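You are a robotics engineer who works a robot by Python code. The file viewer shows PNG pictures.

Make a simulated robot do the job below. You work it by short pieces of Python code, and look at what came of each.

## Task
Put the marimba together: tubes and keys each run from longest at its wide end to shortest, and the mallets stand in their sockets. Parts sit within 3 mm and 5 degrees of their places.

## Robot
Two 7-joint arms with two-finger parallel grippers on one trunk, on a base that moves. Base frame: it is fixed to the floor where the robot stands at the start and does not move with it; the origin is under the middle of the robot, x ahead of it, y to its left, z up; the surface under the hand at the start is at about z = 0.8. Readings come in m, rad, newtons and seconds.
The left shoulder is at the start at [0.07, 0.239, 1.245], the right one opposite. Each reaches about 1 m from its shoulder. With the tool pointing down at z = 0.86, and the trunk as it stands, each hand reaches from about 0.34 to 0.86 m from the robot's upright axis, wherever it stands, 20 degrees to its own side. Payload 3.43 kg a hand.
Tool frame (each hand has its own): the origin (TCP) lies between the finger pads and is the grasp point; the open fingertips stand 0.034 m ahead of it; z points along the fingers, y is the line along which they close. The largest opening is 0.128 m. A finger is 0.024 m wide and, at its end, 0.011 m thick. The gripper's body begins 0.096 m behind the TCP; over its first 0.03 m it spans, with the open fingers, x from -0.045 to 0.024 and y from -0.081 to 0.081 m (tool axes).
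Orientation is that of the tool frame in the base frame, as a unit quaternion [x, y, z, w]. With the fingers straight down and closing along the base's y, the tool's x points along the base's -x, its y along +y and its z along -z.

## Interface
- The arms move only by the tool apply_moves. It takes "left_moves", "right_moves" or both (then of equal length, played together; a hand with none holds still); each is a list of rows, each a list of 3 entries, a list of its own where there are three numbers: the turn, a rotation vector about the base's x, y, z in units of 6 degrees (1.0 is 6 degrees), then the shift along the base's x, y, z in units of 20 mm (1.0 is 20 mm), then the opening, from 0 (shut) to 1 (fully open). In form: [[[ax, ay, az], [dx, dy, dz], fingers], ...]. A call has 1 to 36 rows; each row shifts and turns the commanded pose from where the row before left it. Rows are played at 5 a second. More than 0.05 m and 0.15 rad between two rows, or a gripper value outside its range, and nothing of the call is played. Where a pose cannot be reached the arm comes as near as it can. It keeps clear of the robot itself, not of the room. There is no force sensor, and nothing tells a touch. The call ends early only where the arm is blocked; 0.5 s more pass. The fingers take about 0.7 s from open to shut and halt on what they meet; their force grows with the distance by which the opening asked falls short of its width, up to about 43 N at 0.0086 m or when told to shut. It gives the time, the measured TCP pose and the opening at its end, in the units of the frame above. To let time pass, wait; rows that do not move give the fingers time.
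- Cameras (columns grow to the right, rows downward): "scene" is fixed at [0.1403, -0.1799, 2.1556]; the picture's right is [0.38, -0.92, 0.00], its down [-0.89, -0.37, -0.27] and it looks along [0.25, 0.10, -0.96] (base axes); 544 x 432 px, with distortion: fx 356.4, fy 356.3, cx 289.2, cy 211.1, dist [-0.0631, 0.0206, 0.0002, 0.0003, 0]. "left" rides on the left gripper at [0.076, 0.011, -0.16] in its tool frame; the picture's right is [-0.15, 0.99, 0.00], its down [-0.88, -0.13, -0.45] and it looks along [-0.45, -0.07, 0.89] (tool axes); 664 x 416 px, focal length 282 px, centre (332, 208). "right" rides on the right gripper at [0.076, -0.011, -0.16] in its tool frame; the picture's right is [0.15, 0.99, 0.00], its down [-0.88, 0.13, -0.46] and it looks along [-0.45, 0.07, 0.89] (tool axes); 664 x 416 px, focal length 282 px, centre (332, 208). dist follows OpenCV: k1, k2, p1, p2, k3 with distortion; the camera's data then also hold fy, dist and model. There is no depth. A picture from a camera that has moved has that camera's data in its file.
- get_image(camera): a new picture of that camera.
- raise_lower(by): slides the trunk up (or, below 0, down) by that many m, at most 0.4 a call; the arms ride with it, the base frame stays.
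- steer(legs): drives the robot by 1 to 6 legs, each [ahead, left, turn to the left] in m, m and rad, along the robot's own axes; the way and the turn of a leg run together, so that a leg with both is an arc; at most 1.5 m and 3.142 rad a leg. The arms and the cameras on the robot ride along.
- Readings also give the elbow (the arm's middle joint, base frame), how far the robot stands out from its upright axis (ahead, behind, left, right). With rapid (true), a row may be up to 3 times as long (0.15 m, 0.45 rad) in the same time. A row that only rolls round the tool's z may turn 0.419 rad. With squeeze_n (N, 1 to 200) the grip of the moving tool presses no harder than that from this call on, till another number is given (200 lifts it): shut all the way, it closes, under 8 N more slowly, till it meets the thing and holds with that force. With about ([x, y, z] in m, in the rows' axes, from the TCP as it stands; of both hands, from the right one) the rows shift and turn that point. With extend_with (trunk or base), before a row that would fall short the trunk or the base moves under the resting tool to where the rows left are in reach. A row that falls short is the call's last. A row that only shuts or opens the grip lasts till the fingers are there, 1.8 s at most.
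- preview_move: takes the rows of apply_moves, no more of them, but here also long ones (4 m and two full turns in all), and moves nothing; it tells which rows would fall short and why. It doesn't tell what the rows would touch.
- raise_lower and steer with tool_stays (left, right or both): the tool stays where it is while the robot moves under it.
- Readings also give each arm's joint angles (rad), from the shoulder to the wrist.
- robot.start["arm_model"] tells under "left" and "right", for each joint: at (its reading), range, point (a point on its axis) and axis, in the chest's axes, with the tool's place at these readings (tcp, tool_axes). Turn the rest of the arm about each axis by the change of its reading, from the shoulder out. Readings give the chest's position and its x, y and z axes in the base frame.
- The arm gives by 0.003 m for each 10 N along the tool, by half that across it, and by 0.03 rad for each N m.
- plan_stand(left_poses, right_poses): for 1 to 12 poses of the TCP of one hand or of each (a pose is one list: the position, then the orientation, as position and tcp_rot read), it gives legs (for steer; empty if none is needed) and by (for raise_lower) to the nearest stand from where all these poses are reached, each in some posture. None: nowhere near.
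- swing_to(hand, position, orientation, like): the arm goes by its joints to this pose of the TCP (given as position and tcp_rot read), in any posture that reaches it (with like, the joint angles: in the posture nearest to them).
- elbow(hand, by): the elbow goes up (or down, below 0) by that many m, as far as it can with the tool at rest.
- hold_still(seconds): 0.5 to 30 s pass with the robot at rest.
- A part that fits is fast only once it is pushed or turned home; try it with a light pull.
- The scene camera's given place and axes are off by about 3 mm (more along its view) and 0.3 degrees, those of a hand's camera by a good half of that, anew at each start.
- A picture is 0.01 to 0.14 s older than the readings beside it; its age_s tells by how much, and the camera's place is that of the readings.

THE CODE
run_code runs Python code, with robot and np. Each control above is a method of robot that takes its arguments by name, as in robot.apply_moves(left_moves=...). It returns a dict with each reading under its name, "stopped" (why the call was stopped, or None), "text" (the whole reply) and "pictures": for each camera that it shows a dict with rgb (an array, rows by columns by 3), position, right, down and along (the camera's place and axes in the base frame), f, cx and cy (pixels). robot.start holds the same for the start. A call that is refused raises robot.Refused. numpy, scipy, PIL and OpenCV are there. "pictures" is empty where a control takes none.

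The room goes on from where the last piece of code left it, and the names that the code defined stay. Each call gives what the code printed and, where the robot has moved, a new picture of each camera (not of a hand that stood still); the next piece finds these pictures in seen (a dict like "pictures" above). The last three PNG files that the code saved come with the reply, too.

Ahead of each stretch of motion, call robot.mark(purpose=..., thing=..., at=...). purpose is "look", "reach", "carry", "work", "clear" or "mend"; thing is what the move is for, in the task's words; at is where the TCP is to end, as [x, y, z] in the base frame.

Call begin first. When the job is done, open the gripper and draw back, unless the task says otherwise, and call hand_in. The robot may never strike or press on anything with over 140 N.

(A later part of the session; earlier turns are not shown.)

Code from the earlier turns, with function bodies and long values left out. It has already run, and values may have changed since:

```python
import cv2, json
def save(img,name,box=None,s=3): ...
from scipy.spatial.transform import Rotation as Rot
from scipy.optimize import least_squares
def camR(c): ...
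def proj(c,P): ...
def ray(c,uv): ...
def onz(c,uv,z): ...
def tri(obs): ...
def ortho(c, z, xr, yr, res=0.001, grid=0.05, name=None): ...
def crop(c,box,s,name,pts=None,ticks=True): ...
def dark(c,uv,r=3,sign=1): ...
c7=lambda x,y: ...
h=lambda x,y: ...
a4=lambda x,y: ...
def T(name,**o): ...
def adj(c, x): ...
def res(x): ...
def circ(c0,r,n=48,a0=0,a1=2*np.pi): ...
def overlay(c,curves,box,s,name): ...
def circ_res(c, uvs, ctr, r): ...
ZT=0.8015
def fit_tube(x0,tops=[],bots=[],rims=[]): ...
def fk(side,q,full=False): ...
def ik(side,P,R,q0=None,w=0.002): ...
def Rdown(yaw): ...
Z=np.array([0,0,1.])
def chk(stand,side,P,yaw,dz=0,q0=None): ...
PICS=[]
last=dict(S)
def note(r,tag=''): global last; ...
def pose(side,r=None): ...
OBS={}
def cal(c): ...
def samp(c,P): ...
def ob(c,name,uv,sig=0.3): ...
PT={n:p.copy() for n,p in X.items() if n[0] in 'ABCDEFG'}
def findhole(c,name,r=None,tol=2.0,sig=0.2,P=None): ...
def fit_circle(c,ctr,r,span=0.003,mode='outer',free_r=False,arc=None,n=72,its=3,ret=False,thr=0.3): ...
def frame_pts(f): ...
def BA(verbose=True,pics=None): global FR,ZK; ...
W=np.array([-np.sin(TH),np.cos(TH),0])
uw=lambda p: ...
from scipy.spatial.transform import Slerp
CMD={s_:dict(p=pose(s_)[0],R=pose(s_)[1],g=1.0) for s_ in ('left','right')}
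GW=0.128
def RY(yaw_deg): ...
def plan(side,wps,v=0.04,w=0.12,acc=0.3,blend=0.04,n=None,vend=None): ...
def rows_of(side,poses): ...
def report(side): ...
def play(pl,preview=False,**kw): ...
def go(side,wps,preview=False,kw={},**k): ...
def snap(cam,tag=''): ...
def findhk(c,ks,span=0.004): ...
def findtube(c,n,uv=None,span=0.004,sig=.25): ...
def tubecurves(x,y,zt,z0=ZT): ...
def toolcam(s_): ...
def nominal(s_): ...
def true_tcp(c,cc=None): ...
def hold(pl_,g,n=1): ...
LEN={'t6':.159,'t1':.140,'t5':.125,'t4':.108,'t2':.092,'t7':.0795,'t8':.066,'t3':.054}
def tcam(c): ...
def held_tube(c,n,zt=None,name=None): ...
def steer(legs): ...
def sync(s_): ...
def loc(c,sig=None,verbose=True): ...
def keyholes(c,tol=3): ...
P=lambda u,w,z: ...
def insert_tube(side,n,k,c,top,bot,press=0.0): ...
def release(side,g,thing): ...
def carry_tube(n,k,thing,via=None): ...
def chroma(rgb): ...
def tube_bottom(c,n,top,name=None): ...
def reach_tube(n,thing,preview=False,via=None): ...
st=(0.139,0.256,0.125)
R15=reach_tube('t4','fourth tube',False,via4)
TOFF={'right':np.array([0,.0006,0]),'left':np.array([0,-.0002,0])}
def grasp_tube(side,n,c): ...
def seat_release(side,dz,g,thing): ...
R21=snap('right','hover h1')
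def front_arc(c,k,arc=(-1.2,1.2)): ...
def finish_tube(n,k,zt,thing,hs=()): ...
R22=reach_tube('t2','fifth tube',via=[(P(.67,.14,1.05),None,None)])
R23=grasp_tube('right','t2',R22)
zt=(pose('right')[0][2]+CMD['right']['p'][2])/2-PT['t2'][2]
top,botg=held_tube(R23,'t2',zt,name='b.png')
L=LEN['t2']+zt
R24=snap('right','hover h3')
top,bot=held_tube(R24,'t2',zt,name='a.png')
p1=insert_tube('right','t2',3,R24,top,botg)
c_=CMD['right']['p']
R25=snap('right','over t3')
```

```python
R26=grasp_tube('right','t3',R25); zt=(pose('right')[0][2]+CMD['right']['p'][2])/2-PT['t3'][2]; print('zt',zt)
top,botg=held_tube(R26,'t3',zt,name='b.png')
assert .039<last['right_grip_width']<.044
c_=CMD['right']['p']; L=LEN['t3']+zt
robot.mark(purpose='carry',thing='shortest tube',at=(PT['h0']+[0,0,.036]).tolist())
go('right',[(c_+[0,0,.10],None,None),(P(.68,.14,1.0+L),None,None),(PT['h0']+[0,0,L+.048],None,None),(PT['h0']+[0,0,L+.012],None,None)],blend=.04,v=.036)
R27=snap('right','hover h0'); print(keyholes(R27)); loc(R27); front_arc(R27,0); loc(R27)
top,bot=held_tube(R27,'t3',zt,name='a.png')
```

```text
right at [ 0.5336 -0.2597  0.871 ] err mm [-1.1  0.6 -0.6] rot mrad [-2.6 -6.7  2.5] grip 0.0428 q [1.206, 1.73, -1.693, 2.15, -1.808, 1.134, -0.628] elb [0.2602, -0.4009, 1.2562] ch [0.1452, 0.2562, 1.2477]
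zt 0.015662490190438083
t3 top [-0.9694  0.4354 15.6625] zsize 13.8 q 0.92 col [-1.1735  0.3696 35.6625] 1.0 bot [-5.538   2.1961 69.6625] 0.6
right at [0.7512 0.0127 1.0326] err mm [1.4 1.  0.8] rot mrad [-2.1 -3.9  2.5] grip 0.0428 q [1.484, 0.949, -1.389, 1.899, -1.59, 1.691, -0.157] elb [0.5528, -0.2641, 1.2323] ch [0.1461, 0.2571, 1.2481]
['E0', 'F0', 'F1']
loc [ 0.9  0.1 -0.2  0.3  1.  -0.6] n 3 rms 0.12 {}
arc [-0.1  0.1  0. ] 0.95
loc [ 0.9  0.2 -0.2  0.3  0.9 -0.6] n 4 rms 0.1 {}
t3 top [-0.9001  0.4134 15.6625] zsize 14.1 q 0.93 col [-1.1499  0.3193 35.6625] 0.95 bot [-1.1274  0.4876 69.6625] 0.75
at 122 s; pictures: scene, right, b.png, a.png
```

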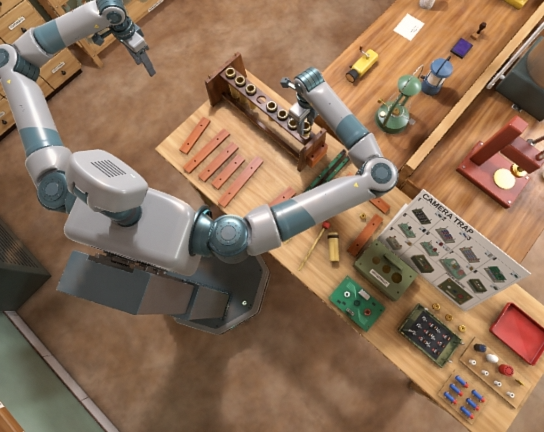

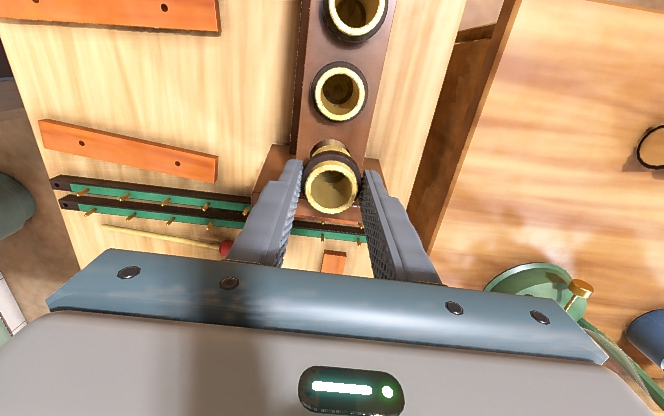

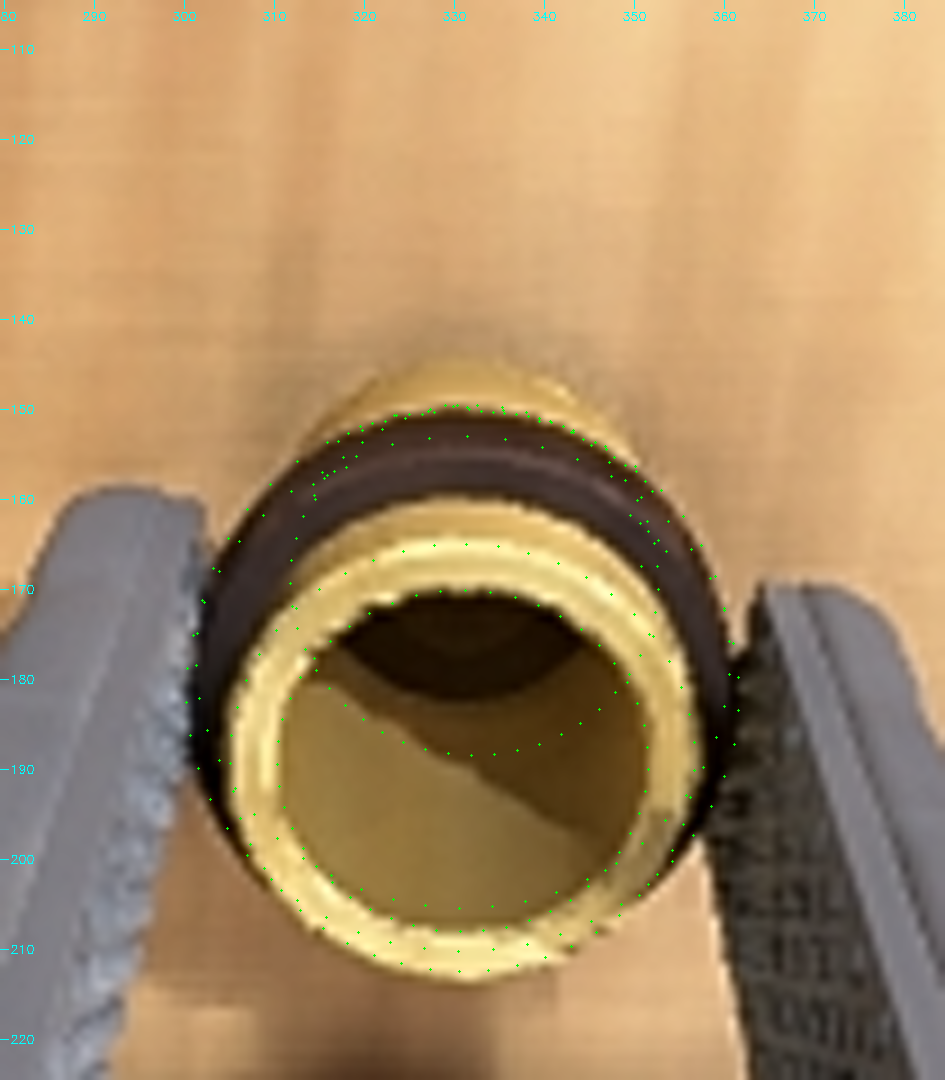

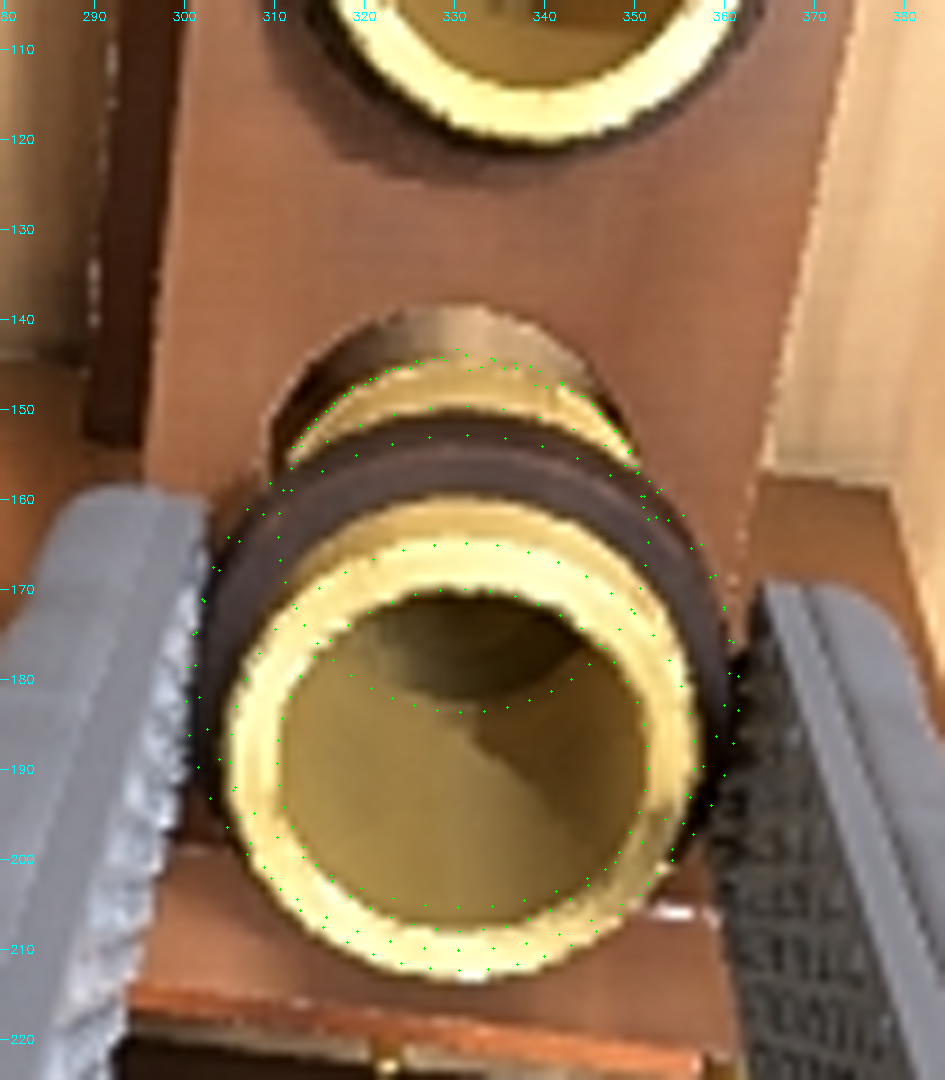

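```python
p1=insert_tube('right','t3',0,R27,top,np.array([-.0014,.0005,.0697]))
assert abs(CMD['right']['p'][2]-p1[2])<1e-6
finish_tube('t3',0,zt,'shortest tube',[])
R28=PICS[-1]
def perp(a):
    e1=np.cross(Z,a) if abs(a[2])<.9 else np.cross(np.array([1.,0,0]),a); e1/=np.linalg.norm(e1); return e1,np.cross(a,e1)
def ring(c0,a,r,n=60):
    e1,e2=perp(a); t=np.linspace(0,2*np.pi,n,endpoint=False); return c0+r*(np.cos(t)[:,None]*e1+np.sin(t)[:,None]*e2)
def lying(x):
    # x: top xy, heading ; lying on collar and foot
    tilt=np.arctan((.022-.0175)/(LEN['t4']-.02)); a=np.array([np.cos(x[2])*np.cos(tilt),np.sin(x[2])*np.cos(tilt),np.sin(tilt)])
    return np.array([x[0],x[1],ZT+.022+.02*np.sin(tilt)]),a
def tcurves(top,a,L): return [ring(top,a,.0175),ring(top,a,.014),ring(top-a*.0105,a,.022),ring(top-a*.0205,a,.022),ring(top-a*L,a,.0175)]
LEN['t4']=.108
x4=np.array([.4725,-.2262,np.radians(22.4)]); t4,a4_=lying(x4)
overlay(cal(R15),tcurves(t4,a4_,LEN['t4']),(345,25,490,145),8,'a.png')
overlay(cal(R25),tcurves(t4,a4_,LEN['t4']),(150,95,290,210),8,'b.png')
```

```text
eb [ 1.1869 -0.6949 12.4208] et [ 1.1812  0.0126 66.457 ]
right at [0.7478 0.0123 1.0159] err mm [-0.9 -0.1  3.5] rot mrad [-6.6 -4.6  2.5] grip 0.0428 q [1.456, 0.951, -1.398, 1.909, -1.618, 1.667, -0.15] elb [0.5534, -0.2655, 1.2226] ch [0.1453, 0.2569, 1.2486]
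t3 top [-0.9674  0.425  15.6625] zsize 14.3 q 0.92 col [-1.0998  0.4235 35.6625] 0.92 bot [-1.5514  2.705  69.6625] 0.42
right at [0.7483 0.0131 0.9872] err mm [-0.4  1.4  1.4] rot mrad [-3.8 -5.1  4.1] grip 0.0428 q [1.41, 0.955, -1.412, 1.909, -1.658, 1.627, -0.154] elb [0.5514, -0.2689, 1.2098] ch [0.148, 0.2578, 1.2489]
t3 top [-1.0141  0.4758 15.6625] zsize 13.9 q 0.92 col [-1.1029  0.4299 35.6625] 1.0 bot [-5.5261  1.7434 69.6625] 0.52
loc [ 0.2 -0.3  0.4  0.1  0.4  0.1] n 2 rms 0.04 {}
above seat 0.0011430168286702402
right at [0.7458 0.0136 0.9851] err mm [-2.9  1.9 -0.7] rot mrad [-3.3 -2.3  4.1] grip 0.0617 q [1.407, 0.955, -1.414, 1.911, -1.66, 1.623, -0.154] elb [0.552, -0.2645, 1.21] ch [0.1477, 0.2579, 1.2488]
t3 top [-1.4998  1.8111 15.6625] zsize 13.1 q 0.94 col [-1.2389  1.6975 35.6625] 1.0 bot [-6.0457  2.5128 69.6625] 0.55
at 125 s; pictures: scene, right, a.png, b.png
```

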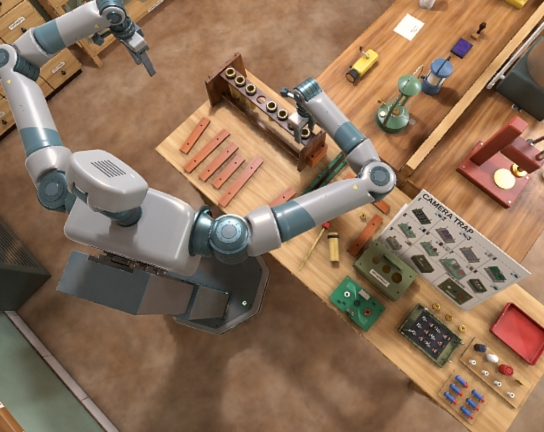

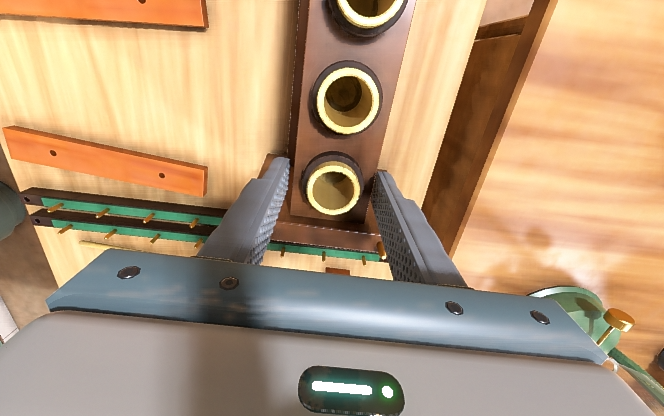

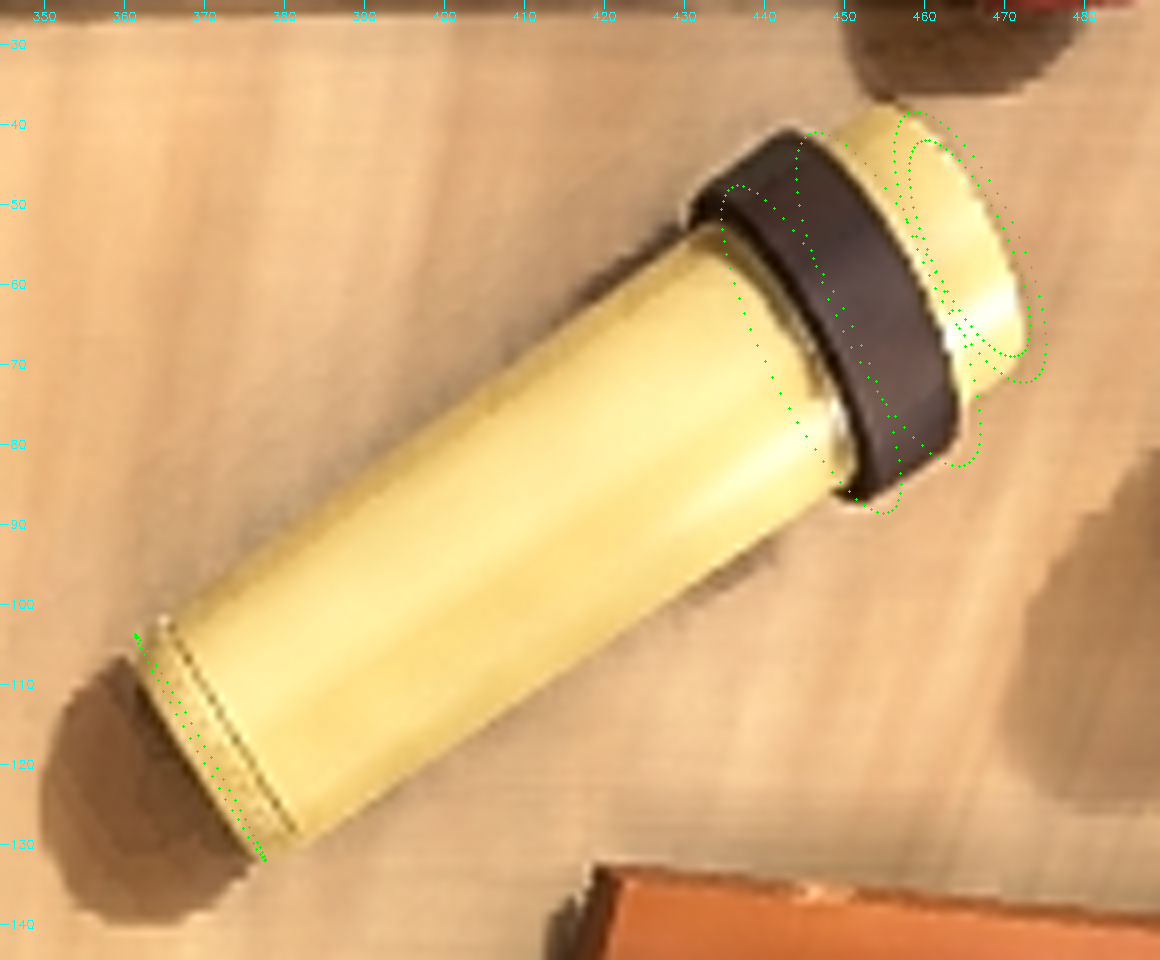

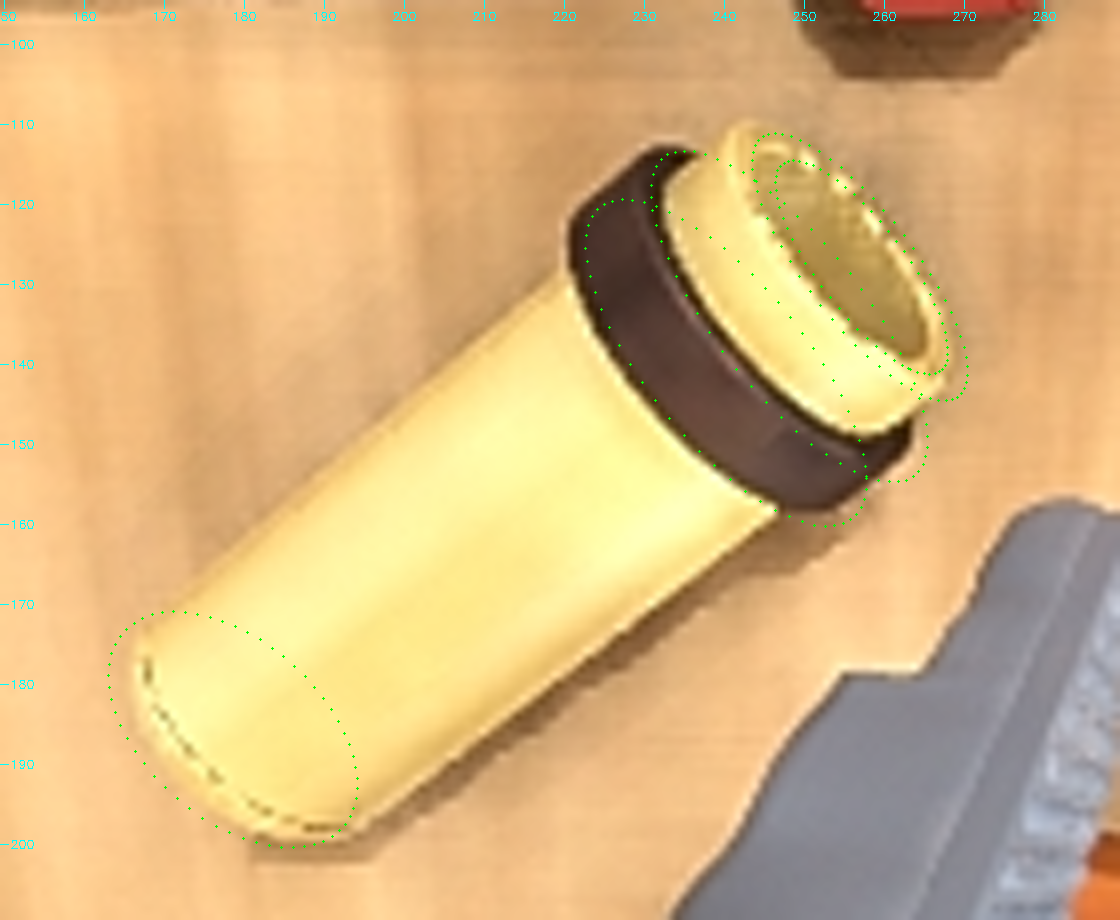

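```python
def hulld(c,pts3,uvs):
    hh=cv2.convexHull(proj(c,pts3).astype(np.float32)); return np.array([cv2.pointPolygonTest(hh,(float(a),float(b)),True) for a,b in uvs])
def numjac(f,h): return lambda x:np.stack([(f(x+d)-f(x-d))/(2*np.abs(d).max()) for d in np.diag(h)],1)
cv_=lambda o,s,l:[(o[0]+(a+.5)/s-.5,o[1]+(b+.5)/s-.5) for a,b in l]
V=[(cal(R15),cv_((345,25),8,[(790,130),(740,160),(692,205),(850,503),(910,472),(960,430),(935,290),(880,200)]),cv_((345,25),8,[(165,620),(400,455),(660,255),(300,835),(560,665),(810,508),(140,670),(200,770),(255,855),(890,103),(960,170),(1020,300)])),
   (cal(R25),cv_((150,95),8,[(660,145),(610,175),(575,210),(570,250),(620,370),(700,460),(810,512),(870,485),(905,455)]),cv_((150,95),8,[(200,575),(380,425),(550,292),(370,820),(560,675),(760,527),(133,690),(180,780),(260,830),(320,838),(745,122),(945,385)]))]
def f(x):
    t,a=lying(x[:3]); r=[]
    for c,col,body in V:
        r+=list(hulld(c,np.vstack([ring(t-a*x[4],a,.022,120),ring(t-a*x[5],a,.022,120)]),col)); r+=list(hulld(c,np.vstack([ring(t,a,.0175,120),ring(t-a*x[3],a,.0175,120)]),body)*.7)
    return np.array(r)
s=least_squares(f,np.r_[x4,.108,.0105,.0205],jac=numjac(f,[2e-4,2e-4,2e-3,2e-4,2e-4,2e-4]),loss='soft_l1',x_scale=[1e-3,1e-3,1e-2,1e-3,1e-3,1e-3]); print(s.x,np.degrees(s.x[2]),np.round(s.fun,1))
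x4=s.x[:3]; LEN['t4']=s.x[3]; t4,a4_=lying(x4); print(t4,a4_)
e1,e2=perp(a4_)   # e2 ~ up
phi=np.radians(45)
zt_=-np.sin(phi)*a4_-np.cos(phi)*e2; xt_=np.cos(phi)*a4_-np.sin(phi)*e2; Rpick=np.stack([xt_,np.cross(zt_,xt_),zt_],1)
Rplace=np.stack([(W+Z)/2**.5,np.cross((W-Z),(W+Z))/2,(W-Z)/2**.5],1)
def chk2(side,Pp,R,q0=None,dz=0,stand=None):
    bx,by,bh=stand or st; Rb=Rot.from_euler('z',bh).as_matrix(); ch=np.array([bx,by,1.246+dz])+Rb@np.array([0.006,0,0])
    q,e=ik(side,Rb.T@(np.array(Pp)-ch),Rb.T@R,q0); pts=fk(side,q,True)[2]
    return np.round(q,2),round(e,4),'elb',np.round(Rb@pts[3]+ch,3),'wr',np.round(Rb@pts[5]+ch,3)
gp=t4-a4_*.0155
q0=last['right_joint angles']
print(chk2('right',gp-zt_*.026,Rpick,q0)); print(chk2('right',gp-zt_*.10,Rpick,q0))
for dz in (0.015,.12): print(chk2('right',PT['h4']+Z*dz-Rplace[:,2]*.026,Rplace,q0))
print(uw(gp-zt_*.026+Rpick@np.array([.076,-.011,-.16])),uw(gp))
```

```text
[ 0.47   -0.2247  0.4187  0.106   0.0101  0.0201] 23.988864340066115 [ 0.3 -0.2 -1.3 -1.   1.1  0.9 -0.6 -0.1  0.1  0.3 -0.8  0.6  0.4 -0.2 -0.9 -0.8 -0.8 -0.2  0.3  0.2  0.1 -0.   0.5  0.9  0.4  0.1  0.7  0.1  0.2
  0.1  0.1  0.6 -0.4 -0.3 -0.5  1.8  1.2  1.1  0.6 -0.4 -0.4]
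[ 0.47   -0.2247  0.8245] [0.9124 0.406  0.0523]
(array([ 1.1 ,  1.34, -1.7 ,  1.99, -1.63,  1.76,  0.41]), np.float64(0.0), 'elb', array([ 0.404, -0.364,  1.184]), 'wr', array([ 0.616, -0.16 ,  1.018]))
(array([ 1.22,  1.29, -1.65,  1.96, -1.53,  1.91,  0.43]), np.float64(0.0), 'elb', array([ 0.429, -0.354,  1.193]), 'wr', array([ 0.661, -0.14 ,  1.073]))
(array([ 1.13,  0.81, -1.2 ,  1.79, -1.68,  0.91, -0.24]), np.float64(0.0), 'elb', array([ 0.565, -0.224,  1.124]), 'wr', array([0.763, 0.048, 1.15 ]))
(array([ 1.29,  0.82, -1.14,  1.83, -1.58,  1.05, -0.16]), np.float64(0.0), 'elb', array([ 0.58 , -0.224,  1.173]), 'wr', array([0.763, 0.048, 1.255]))
[0.63   0.0717 0.9111] [ 0.5073 -0.0618  0.8237]
at 125 s; pictures: none, as the robot has not moved
```

```python
tcp4=gp-a4_*.007+xt_*.012-zt_*.034
robot.mark(purpose='mend',thing='fourth tube, lying on its side',at=tcp4.tolist())
c_=CMD['right']['p']
wps=[(c_+[0,0,.085],None,None),(tcp4-zt_*.045+Z*.02,Rpick,.056/GW)]
go('right',wps,blend=.04,v=.033,w=.11,preview=True)
pl_=plan('right',wps,blend=.04,v=.033,w=.11)
for p_,R_,g_ in pl_[::2]: print(uw(p_+R_[:,2]*.034),uw(p_+R_@np.array([.076,-.011,-.16])))
```

```text
18 every row is in reach
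[0.6998 0.2662 0.9564] [0.6888 0.3422 1.1504]
[0.6998 0.2662 0.9925] [0.6888 0.3422 1.1865]
[0.6908 0.2489 1.0239] [0.6854 0.3316 1.2154]
[0.6641 0.1985 0.999 ] [0.6801 0.3023 1.1793]
[0.6357 0.146  0.97  ] [0.6749 0.2666 1.1358]
[0.6069 0.0941 0.9416] [0.6705 0.2264 1.0899]
[0.5779 0.0427 0.9136] [0.666  0.1814 1.0421]
[ 0.5492 -0.0072  0.8864] [0.661  0.1324 0.994 ]
[ 0.5325 -0.036   0.8707] [0.6574 0.1016 0.9656]
at 125 s; pictures: scene
```

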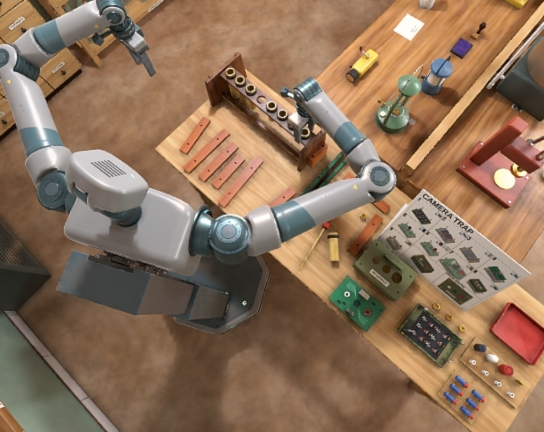

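```python
go('right',wps,blend=.04,v=.033,w=.11)
R29=snap('right','pre t4')
overlay(cal(R29),tcurves(t4,a4_,LEN['t4']),(240,100,420,280),6,'a.png')
```

```text
right at [ 0.5049 -0.21    0.893 ] err mm [-1.  -1.3 -1. ] rot mrad [ 2.5 -0.4  3.5] grip 0.0567 q [1.203, 1.325, -1.66, 2.0, -1.553, 1.878, 0.426] elb [0.4182, -0.3593, 1.1977] ch [0.1458, 0.2572, 1.2495]
at 129 s; pictures: scene, right, a.png
```

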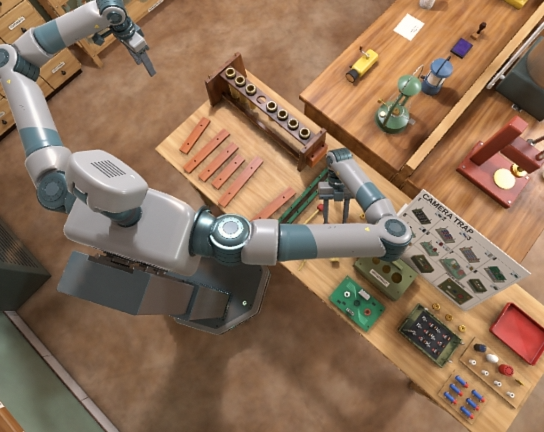

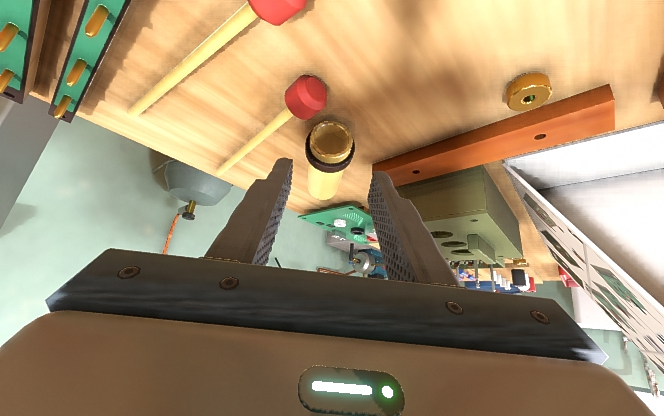

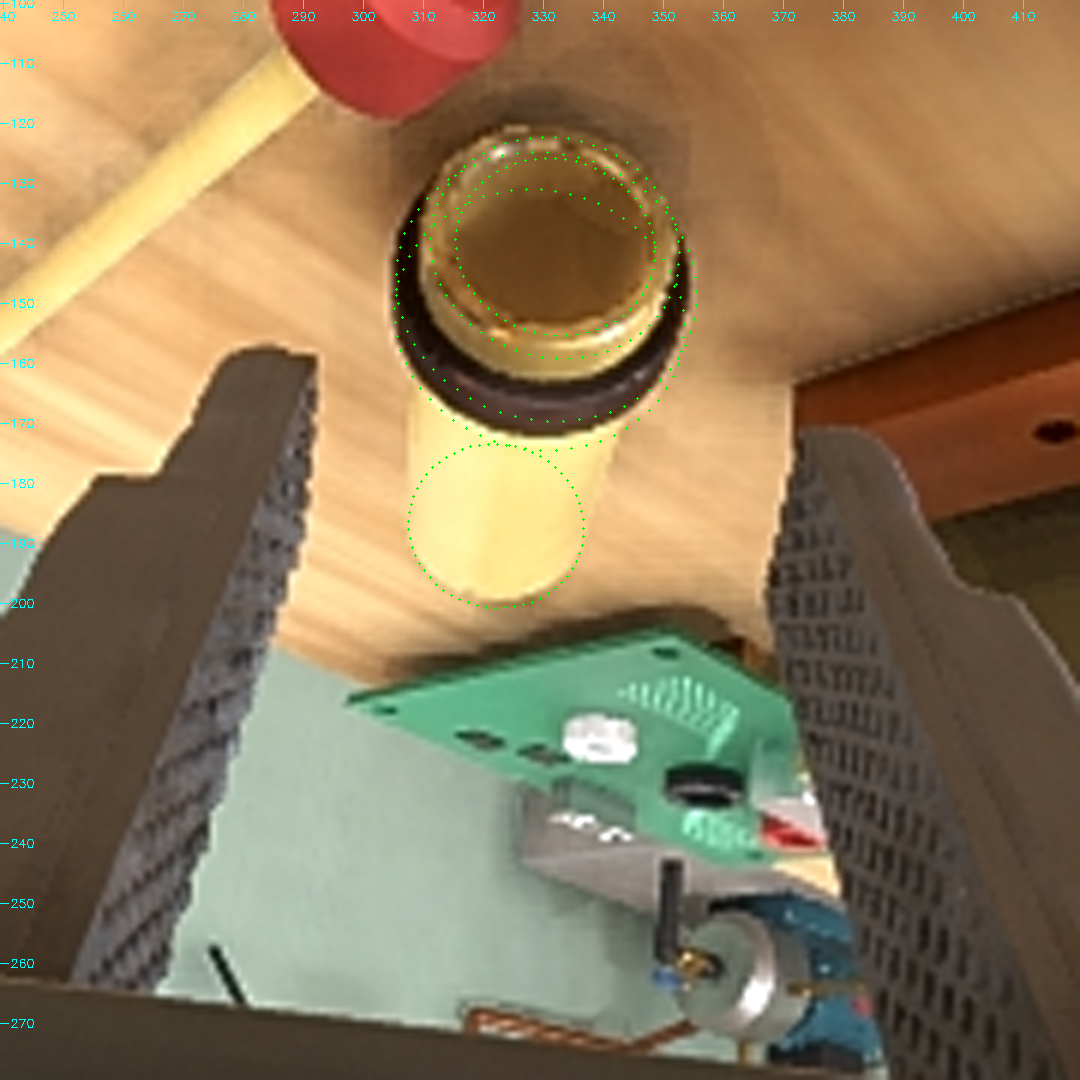

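```python
cc=cal(R29); sh=cc['right']*-.0009+cc['down']*-.0013
p,R=true_tcp(R29); p=p+R@TOFF['right']; g=tcp4+sh+(CMD['right']['p']-p)*.7; print(g-tcp4)
pl_=plan('right',[(g-zt_*.012+Z*.006,None,None),(g,None,None)],v=.018,blend=.01)
play({'right':hold(hold(pl_,pl_[-1][2]),.034/GW)})
R30=snap('right','grip t4')
p,R=true_tcp(R30); tt=R.T@(t4+sh-p); aa=R.T@a4_; print(tt,aa)
overlay(tcam(R30),tcurves(tt,aa,LEN['t4']),(260,120,400,260),7,'a.png')
```

```text
[ 0.0005  0.0027 -0.0003]
right at [ 0.4784 -0.2177  0.8392] err mm [-0.5  0.5 -1.1] rot mrad [1.1 3.8 7.9] grip 0.0426 q [1.096, 1.323, -1.702, 1.983, -1.637, 1.756, 0.414] elb [0.4116, -0.36, 1.1833] ch [0.1456, 0.2572, 1.2494]
[ 0.0027 -0.0002  0.0184] [ 0.7073  0.0045 -0.7069]
at 132 s; pictures: scene, right, a.png
```

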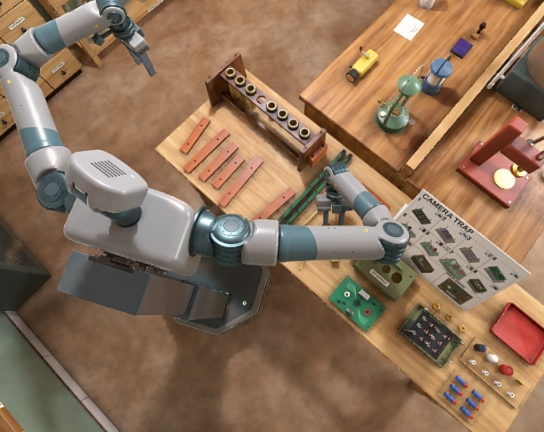

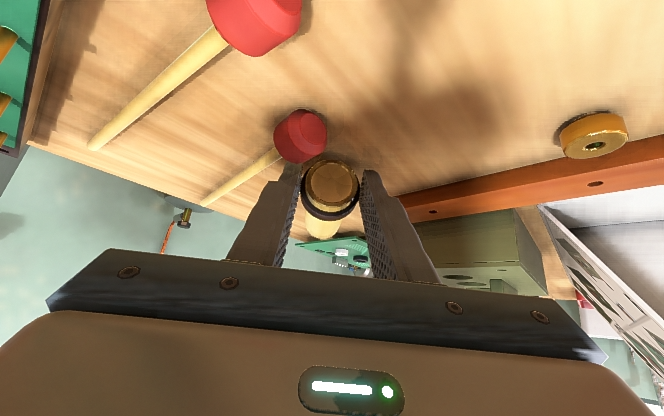

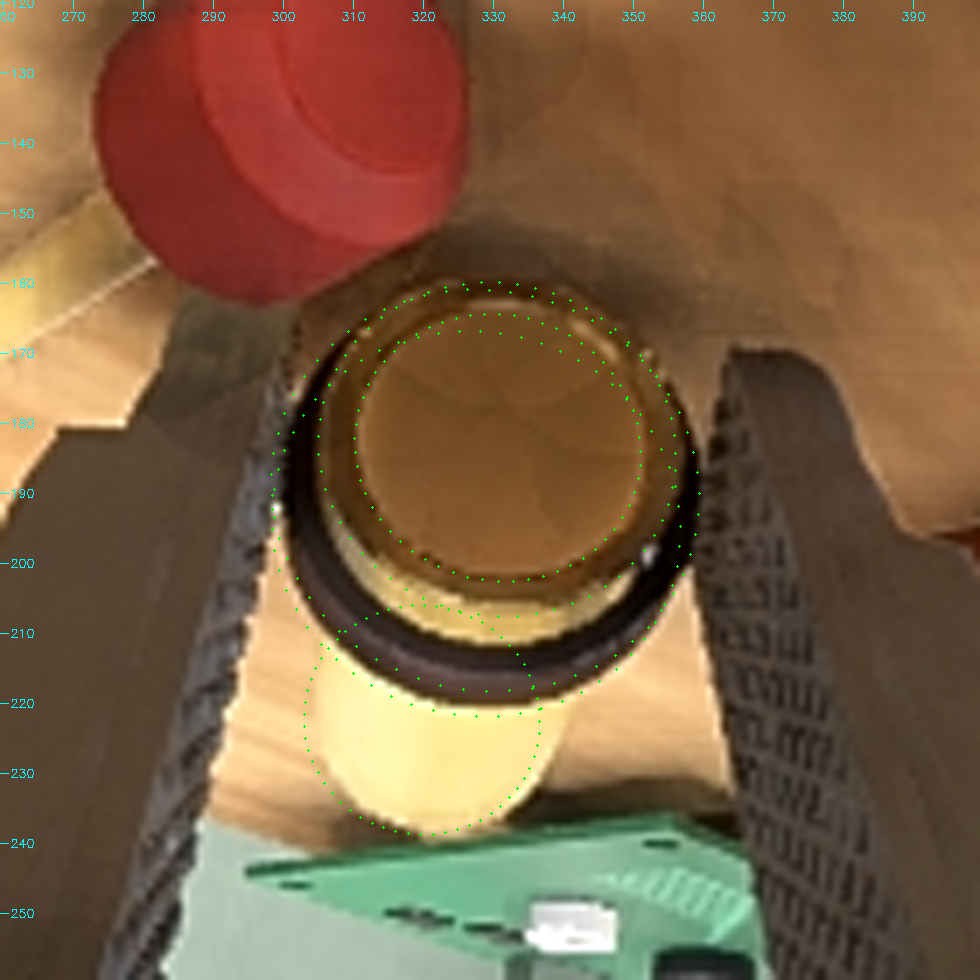

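```python
bt=tt-aa*LEN['t4']
hov=PT['h4']+Z*.012-Rplace@bt
Rmid=Slerp([0,1],Rot.from_matrix([Rpick,Rplace]))(0.7).as_matrix()
c_=CMD['right']['p']
wps=[(c_+[0,0,.07],None,None),(P(.62,.06,1.10),Rmid,None),(hov-W*.15+Z*.045,Rplace,None),(hov+Z*.04,None,None),(hov,None,None)]
pl_=plan('right',wps,blend=.035,v=.034,w=.11)
for p_,R_,g_ in pl_[::2]: print(uw(p_+R_@bt),uw(p_+R_@np.array([.076,-.011,-.16])),uw(p_-R_[:,2]*.236))
go('right',wps,blend=.035,v=.034,w=.11,preview=True)
```

```text
[ 0.4405 -0.1219  0.8244] [0.6348 0.0795 0.9134] [0.6384 0.0676 1.0208]
[ 0.4407 -0.1217  0.8645] [0.635  0.0797 0.9535] [0.6386 0.0679 1.0609]
[ 0.4573 -0.111   0.8981] [0.6358 0.0878 1.02  ] [0.635  0.0636 1.1252]
[ 0.4854 -0.0898  0.9126] [0.6361 0.0955 1.0835] [0.63   0.0518 1.1822]
[ 0.5146 -0.0639  0.9289] [0.6355 0.0967 1.143 ] [0.6264 0.035  1.2312]
[ 0.5446 -0.0337  0.9478] [0.635  0.0924 1.1971] [0.6253 0.0147 1.2715]
[0.5745 0.0003 0.9701] [0.6353 0.0837 1.2451] [ 0.6274 -0.0072  1.303 ]
[0.6033 0.0486 0.9886] [0.6397 0.0889 1.2772] [ 0.6353 -0.0106  1.319 ]
[0.6291 0.1226 0.992 ] [0.6514 0.1341 1.2846] [0.6502 0.0306 1.3157]
[0.6546 0.1987 0.996 ] [0.6641 0.1804 1.2889] [0.6667 0.0743 1.3091]
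[0.6797 0.2751 1.0013] [0.6778 0.2267 1.291 ] [0.6847 0.1192 1.3002]
[0.6993 0.3507 1.0063] [0.689  0.2764 1.2902] [0.7    0.1689 1.2902]
[0.7006 0.4182 1.0046] [0.6903 0.3439 1.2885] [0.7013 0.2364 1.2885]
[0.7006 0.4826 0.9998] [0.6903 0.4083 1.2837] [0.7013 0.3009 1.2837]
[0.7006 0.4908 0.9672] [0.6903 0.4165 1.2511] [0.7013 0.309  1.2511]
30 every row is in reach
at 132 s; pictures: scene
```

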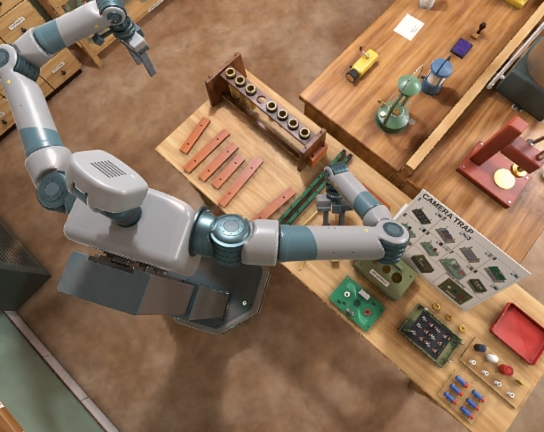

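```python
robot.mark(purpose='carry',thing='fourth tube',at=(hov-Z*.096).tolist())
go('right',wps,blend=.035,v=.034,w=.11)
R31=snap('right','hover h4'); print(keyholes(R31)); loc(R31)
p,R=true_tcp(R31)
overlay(cal(R31),tcurves(p+R@tt,R@aa,LEN['t4'])+[circ(PT['h4'],.0187)]+[circ(PT['h%d'%k]+Z*.0205,.014) for k in (5,6,7,3)],(260,60,400,290),6,'a.png')
```

```text
right at [0.8205 0.2091 1.0773] err mm [-1.1  0.8 -1.9] rot mrad [-2.2 -1.2  2.7] grip 0.0426 q [1.466, 0.859, -1.431, 1.847, -1.518, 0.867, -0.154] elb [0.5801, -0.2311, 1.2229] ch [0.1467, 0.2571, 1.2513]
['A0', 'A1', 'B0', 'B1', 'C0', 'C1', 'D1']
loc [-0.1 -0.3  0.3  0.1  0.3  0.4] n 7 rms 0.06 {}
at 138 s; pictures: scene, right, a.png
```

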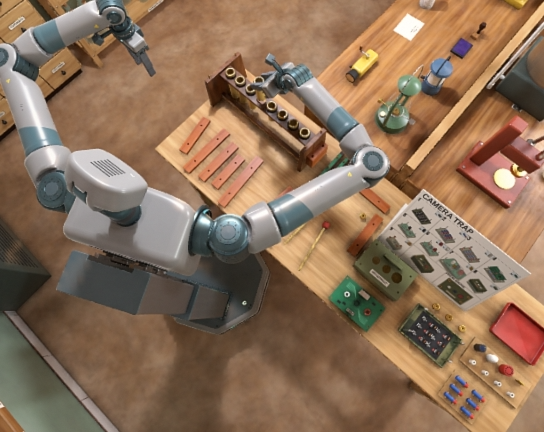

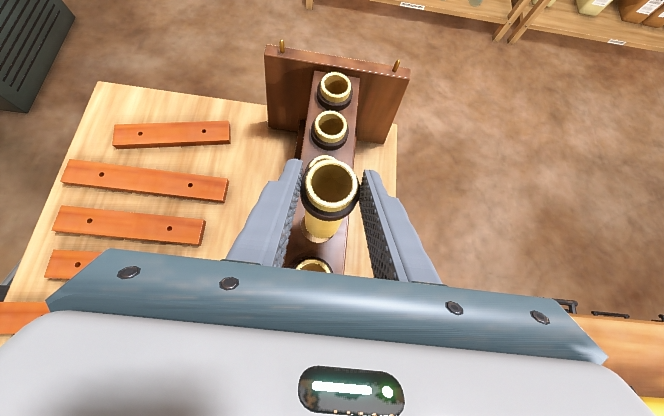

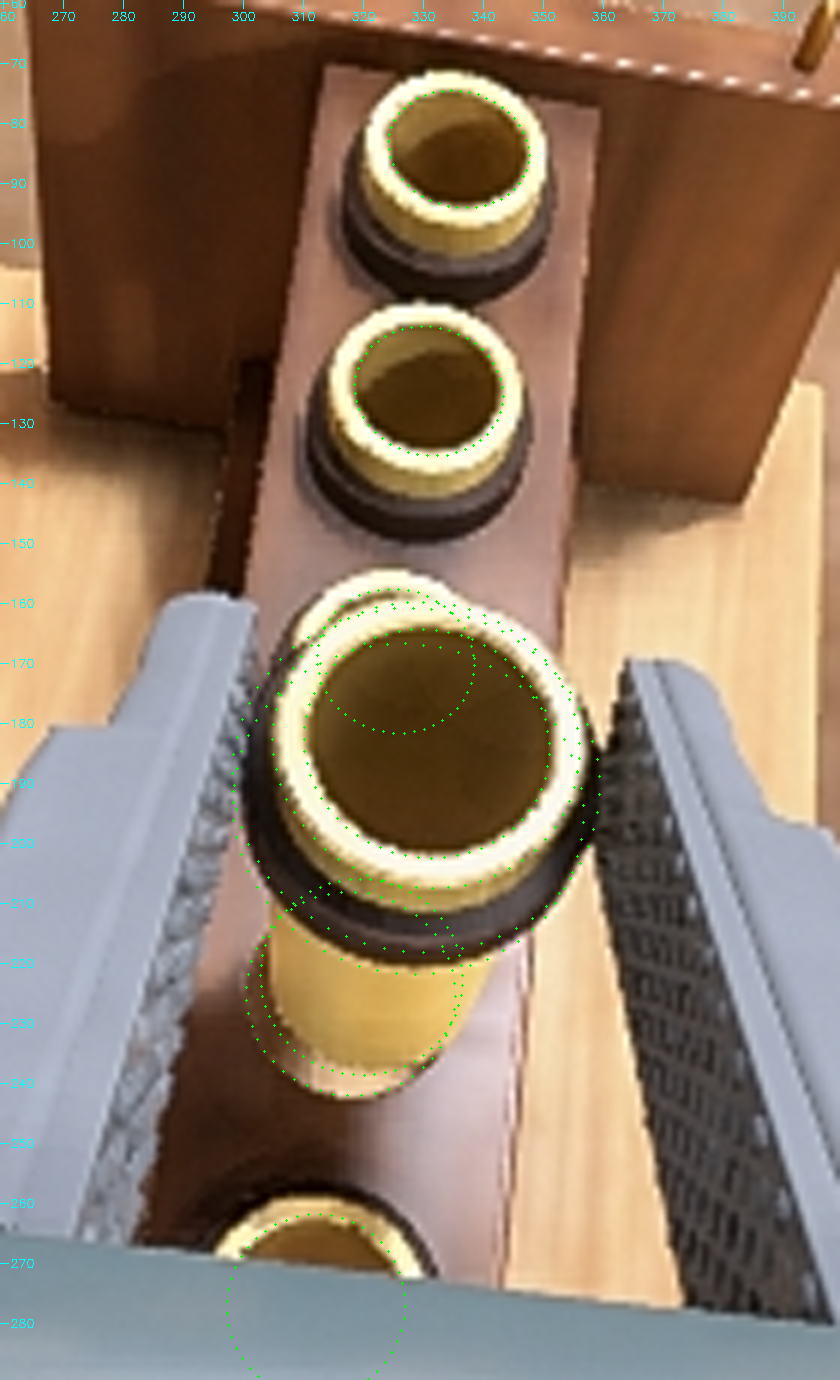

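```python
cc=cal(R31); Bw=p+R@bt; Tw=p+R@tt
Bw=onz(cc,proj(cc,Bw)+[1.4,-.7],Bw[2]); Tw=onz(cc,proj(cc,Tw)+[.4,-.9],Tw[2]); eb=Bw-PT['h4']; et=Tw-PT['h4']; print(eb*1000,et*1000)
low=min((p+R@np.array([sx*.012,0,.034]))[2] for sx in (1,-1)); print('finger corner under top',Tw[2]-low)
p0=CMD['right']['p']-eb*[1,1,0]; p1=CMD['right']['p']-et*[1,1,0]; p1[2]=CMD['right']['p'][2]-(low-PT['h4'][2]-.0005)
go('right',[(p0-[0,0,max(eb[2]-.007,.001)],None,None),(p0-[0,0,eb[2]+.007],None,None)],v=.006,acc=.6,blend=.002)
R32=snap('right'); crop(R32,(280,140,380,270),7,'a.png')
```

```text
[ 2.862   0.411  10.7451] [  2.1413   0.6763 116.7276]
finger corner under top 0.021472212535097235
right at [0.8182 0.2096 1.0598] err mm [-0.5  1.7 -1.6] rot mrad [-2.2 -1.2  2.7] grip 0.0426 q [1.436, 0.862, -1.438, 1.857, -1.546, 0.845, -0.152] elb [0.5777, -0.2373, 1.2165] ch [0.1467, 0.257, 1.2513]
at 140 s; pictures: scene, right, a.png
```

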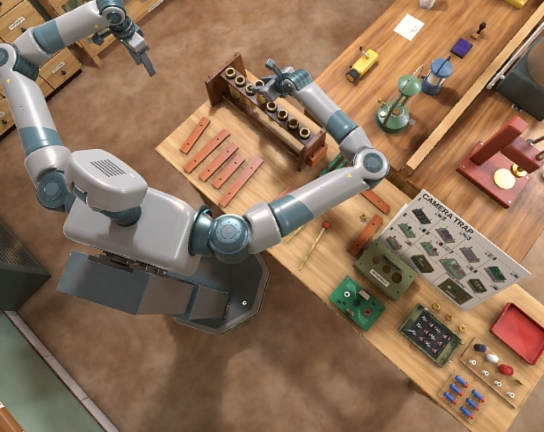

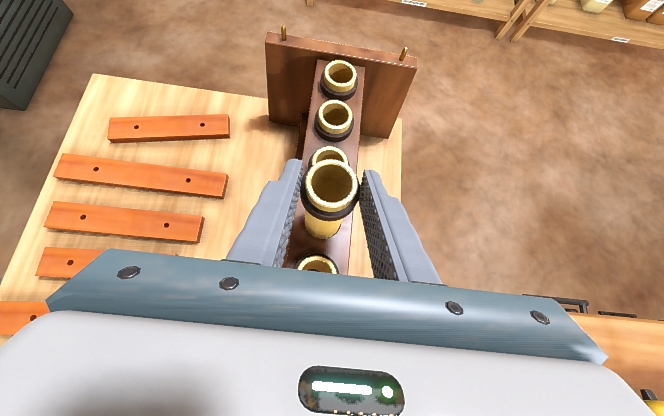

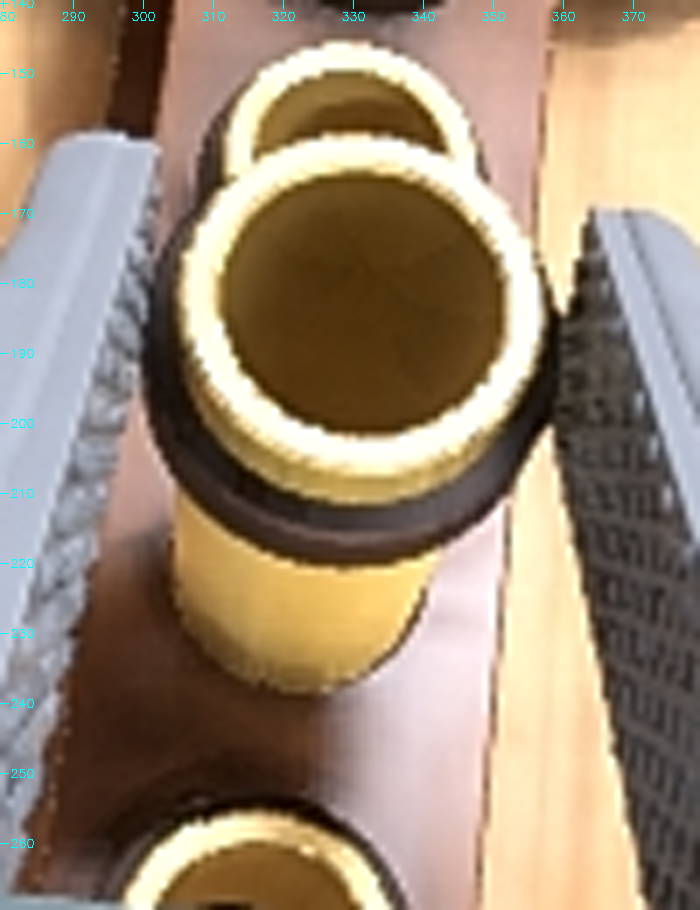

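```python
go('right',[(p1+[0,0,.006],None,None),(p1,None,None)],v=.022,acc=.3)
R33=snap('right')
release('right',.060,'fourth tube')
R34=snap('right','released h4'); print(keyholes(R34)); loc(R34)
overlay(cal(R34),[circ(PT['h%d'%k]+Z*.0205,.014) for k in (4,5,6,7,3)]+[[PT[n] for n in ('pWn','tWn','pWf','tWf')]],(220,0,470,280),4.5,'a.png')
ortho(cal(R22),0.821,(0.3,0.85),(-0.22,0.06),0.0003,0.05,'b.png')
```

```text
right at [0.8189 0.2085 0.9839] err mm [-0.5  0.9 -0.5] rot mrad [-0.7 -0.2  3.3] grip 0.0426 q [1.33, 0.852, -1.489, 1.82, -1.616, 0.737, -0.197] elb [0.5741, -0.2356, 1.1818] ch [0.1478, 0.2586, 1.2495]
right at [0.8192 0.2087 0.9838] err mm [-0.2  1.1 -0.6] rot mrad [-3.3  0.3  3.2] grip 0.0596 q [1.33, 0.85, -1.489, 1.819, -1.614, 0.738, -0.199] elb [0.5741, -0.2356, 1.1818] ch [0.1479, 0.2585, 1.2495]
['A0', 'A1', 'B0', 'B1', 'C0', 'C1', 'D1']
loc [ 0.7 -0.4  0.3  0.9  0.6 -0.5] n 7 rms 0.08 {}
at 142 s; pictures: scene, right, a.png, b.png
```

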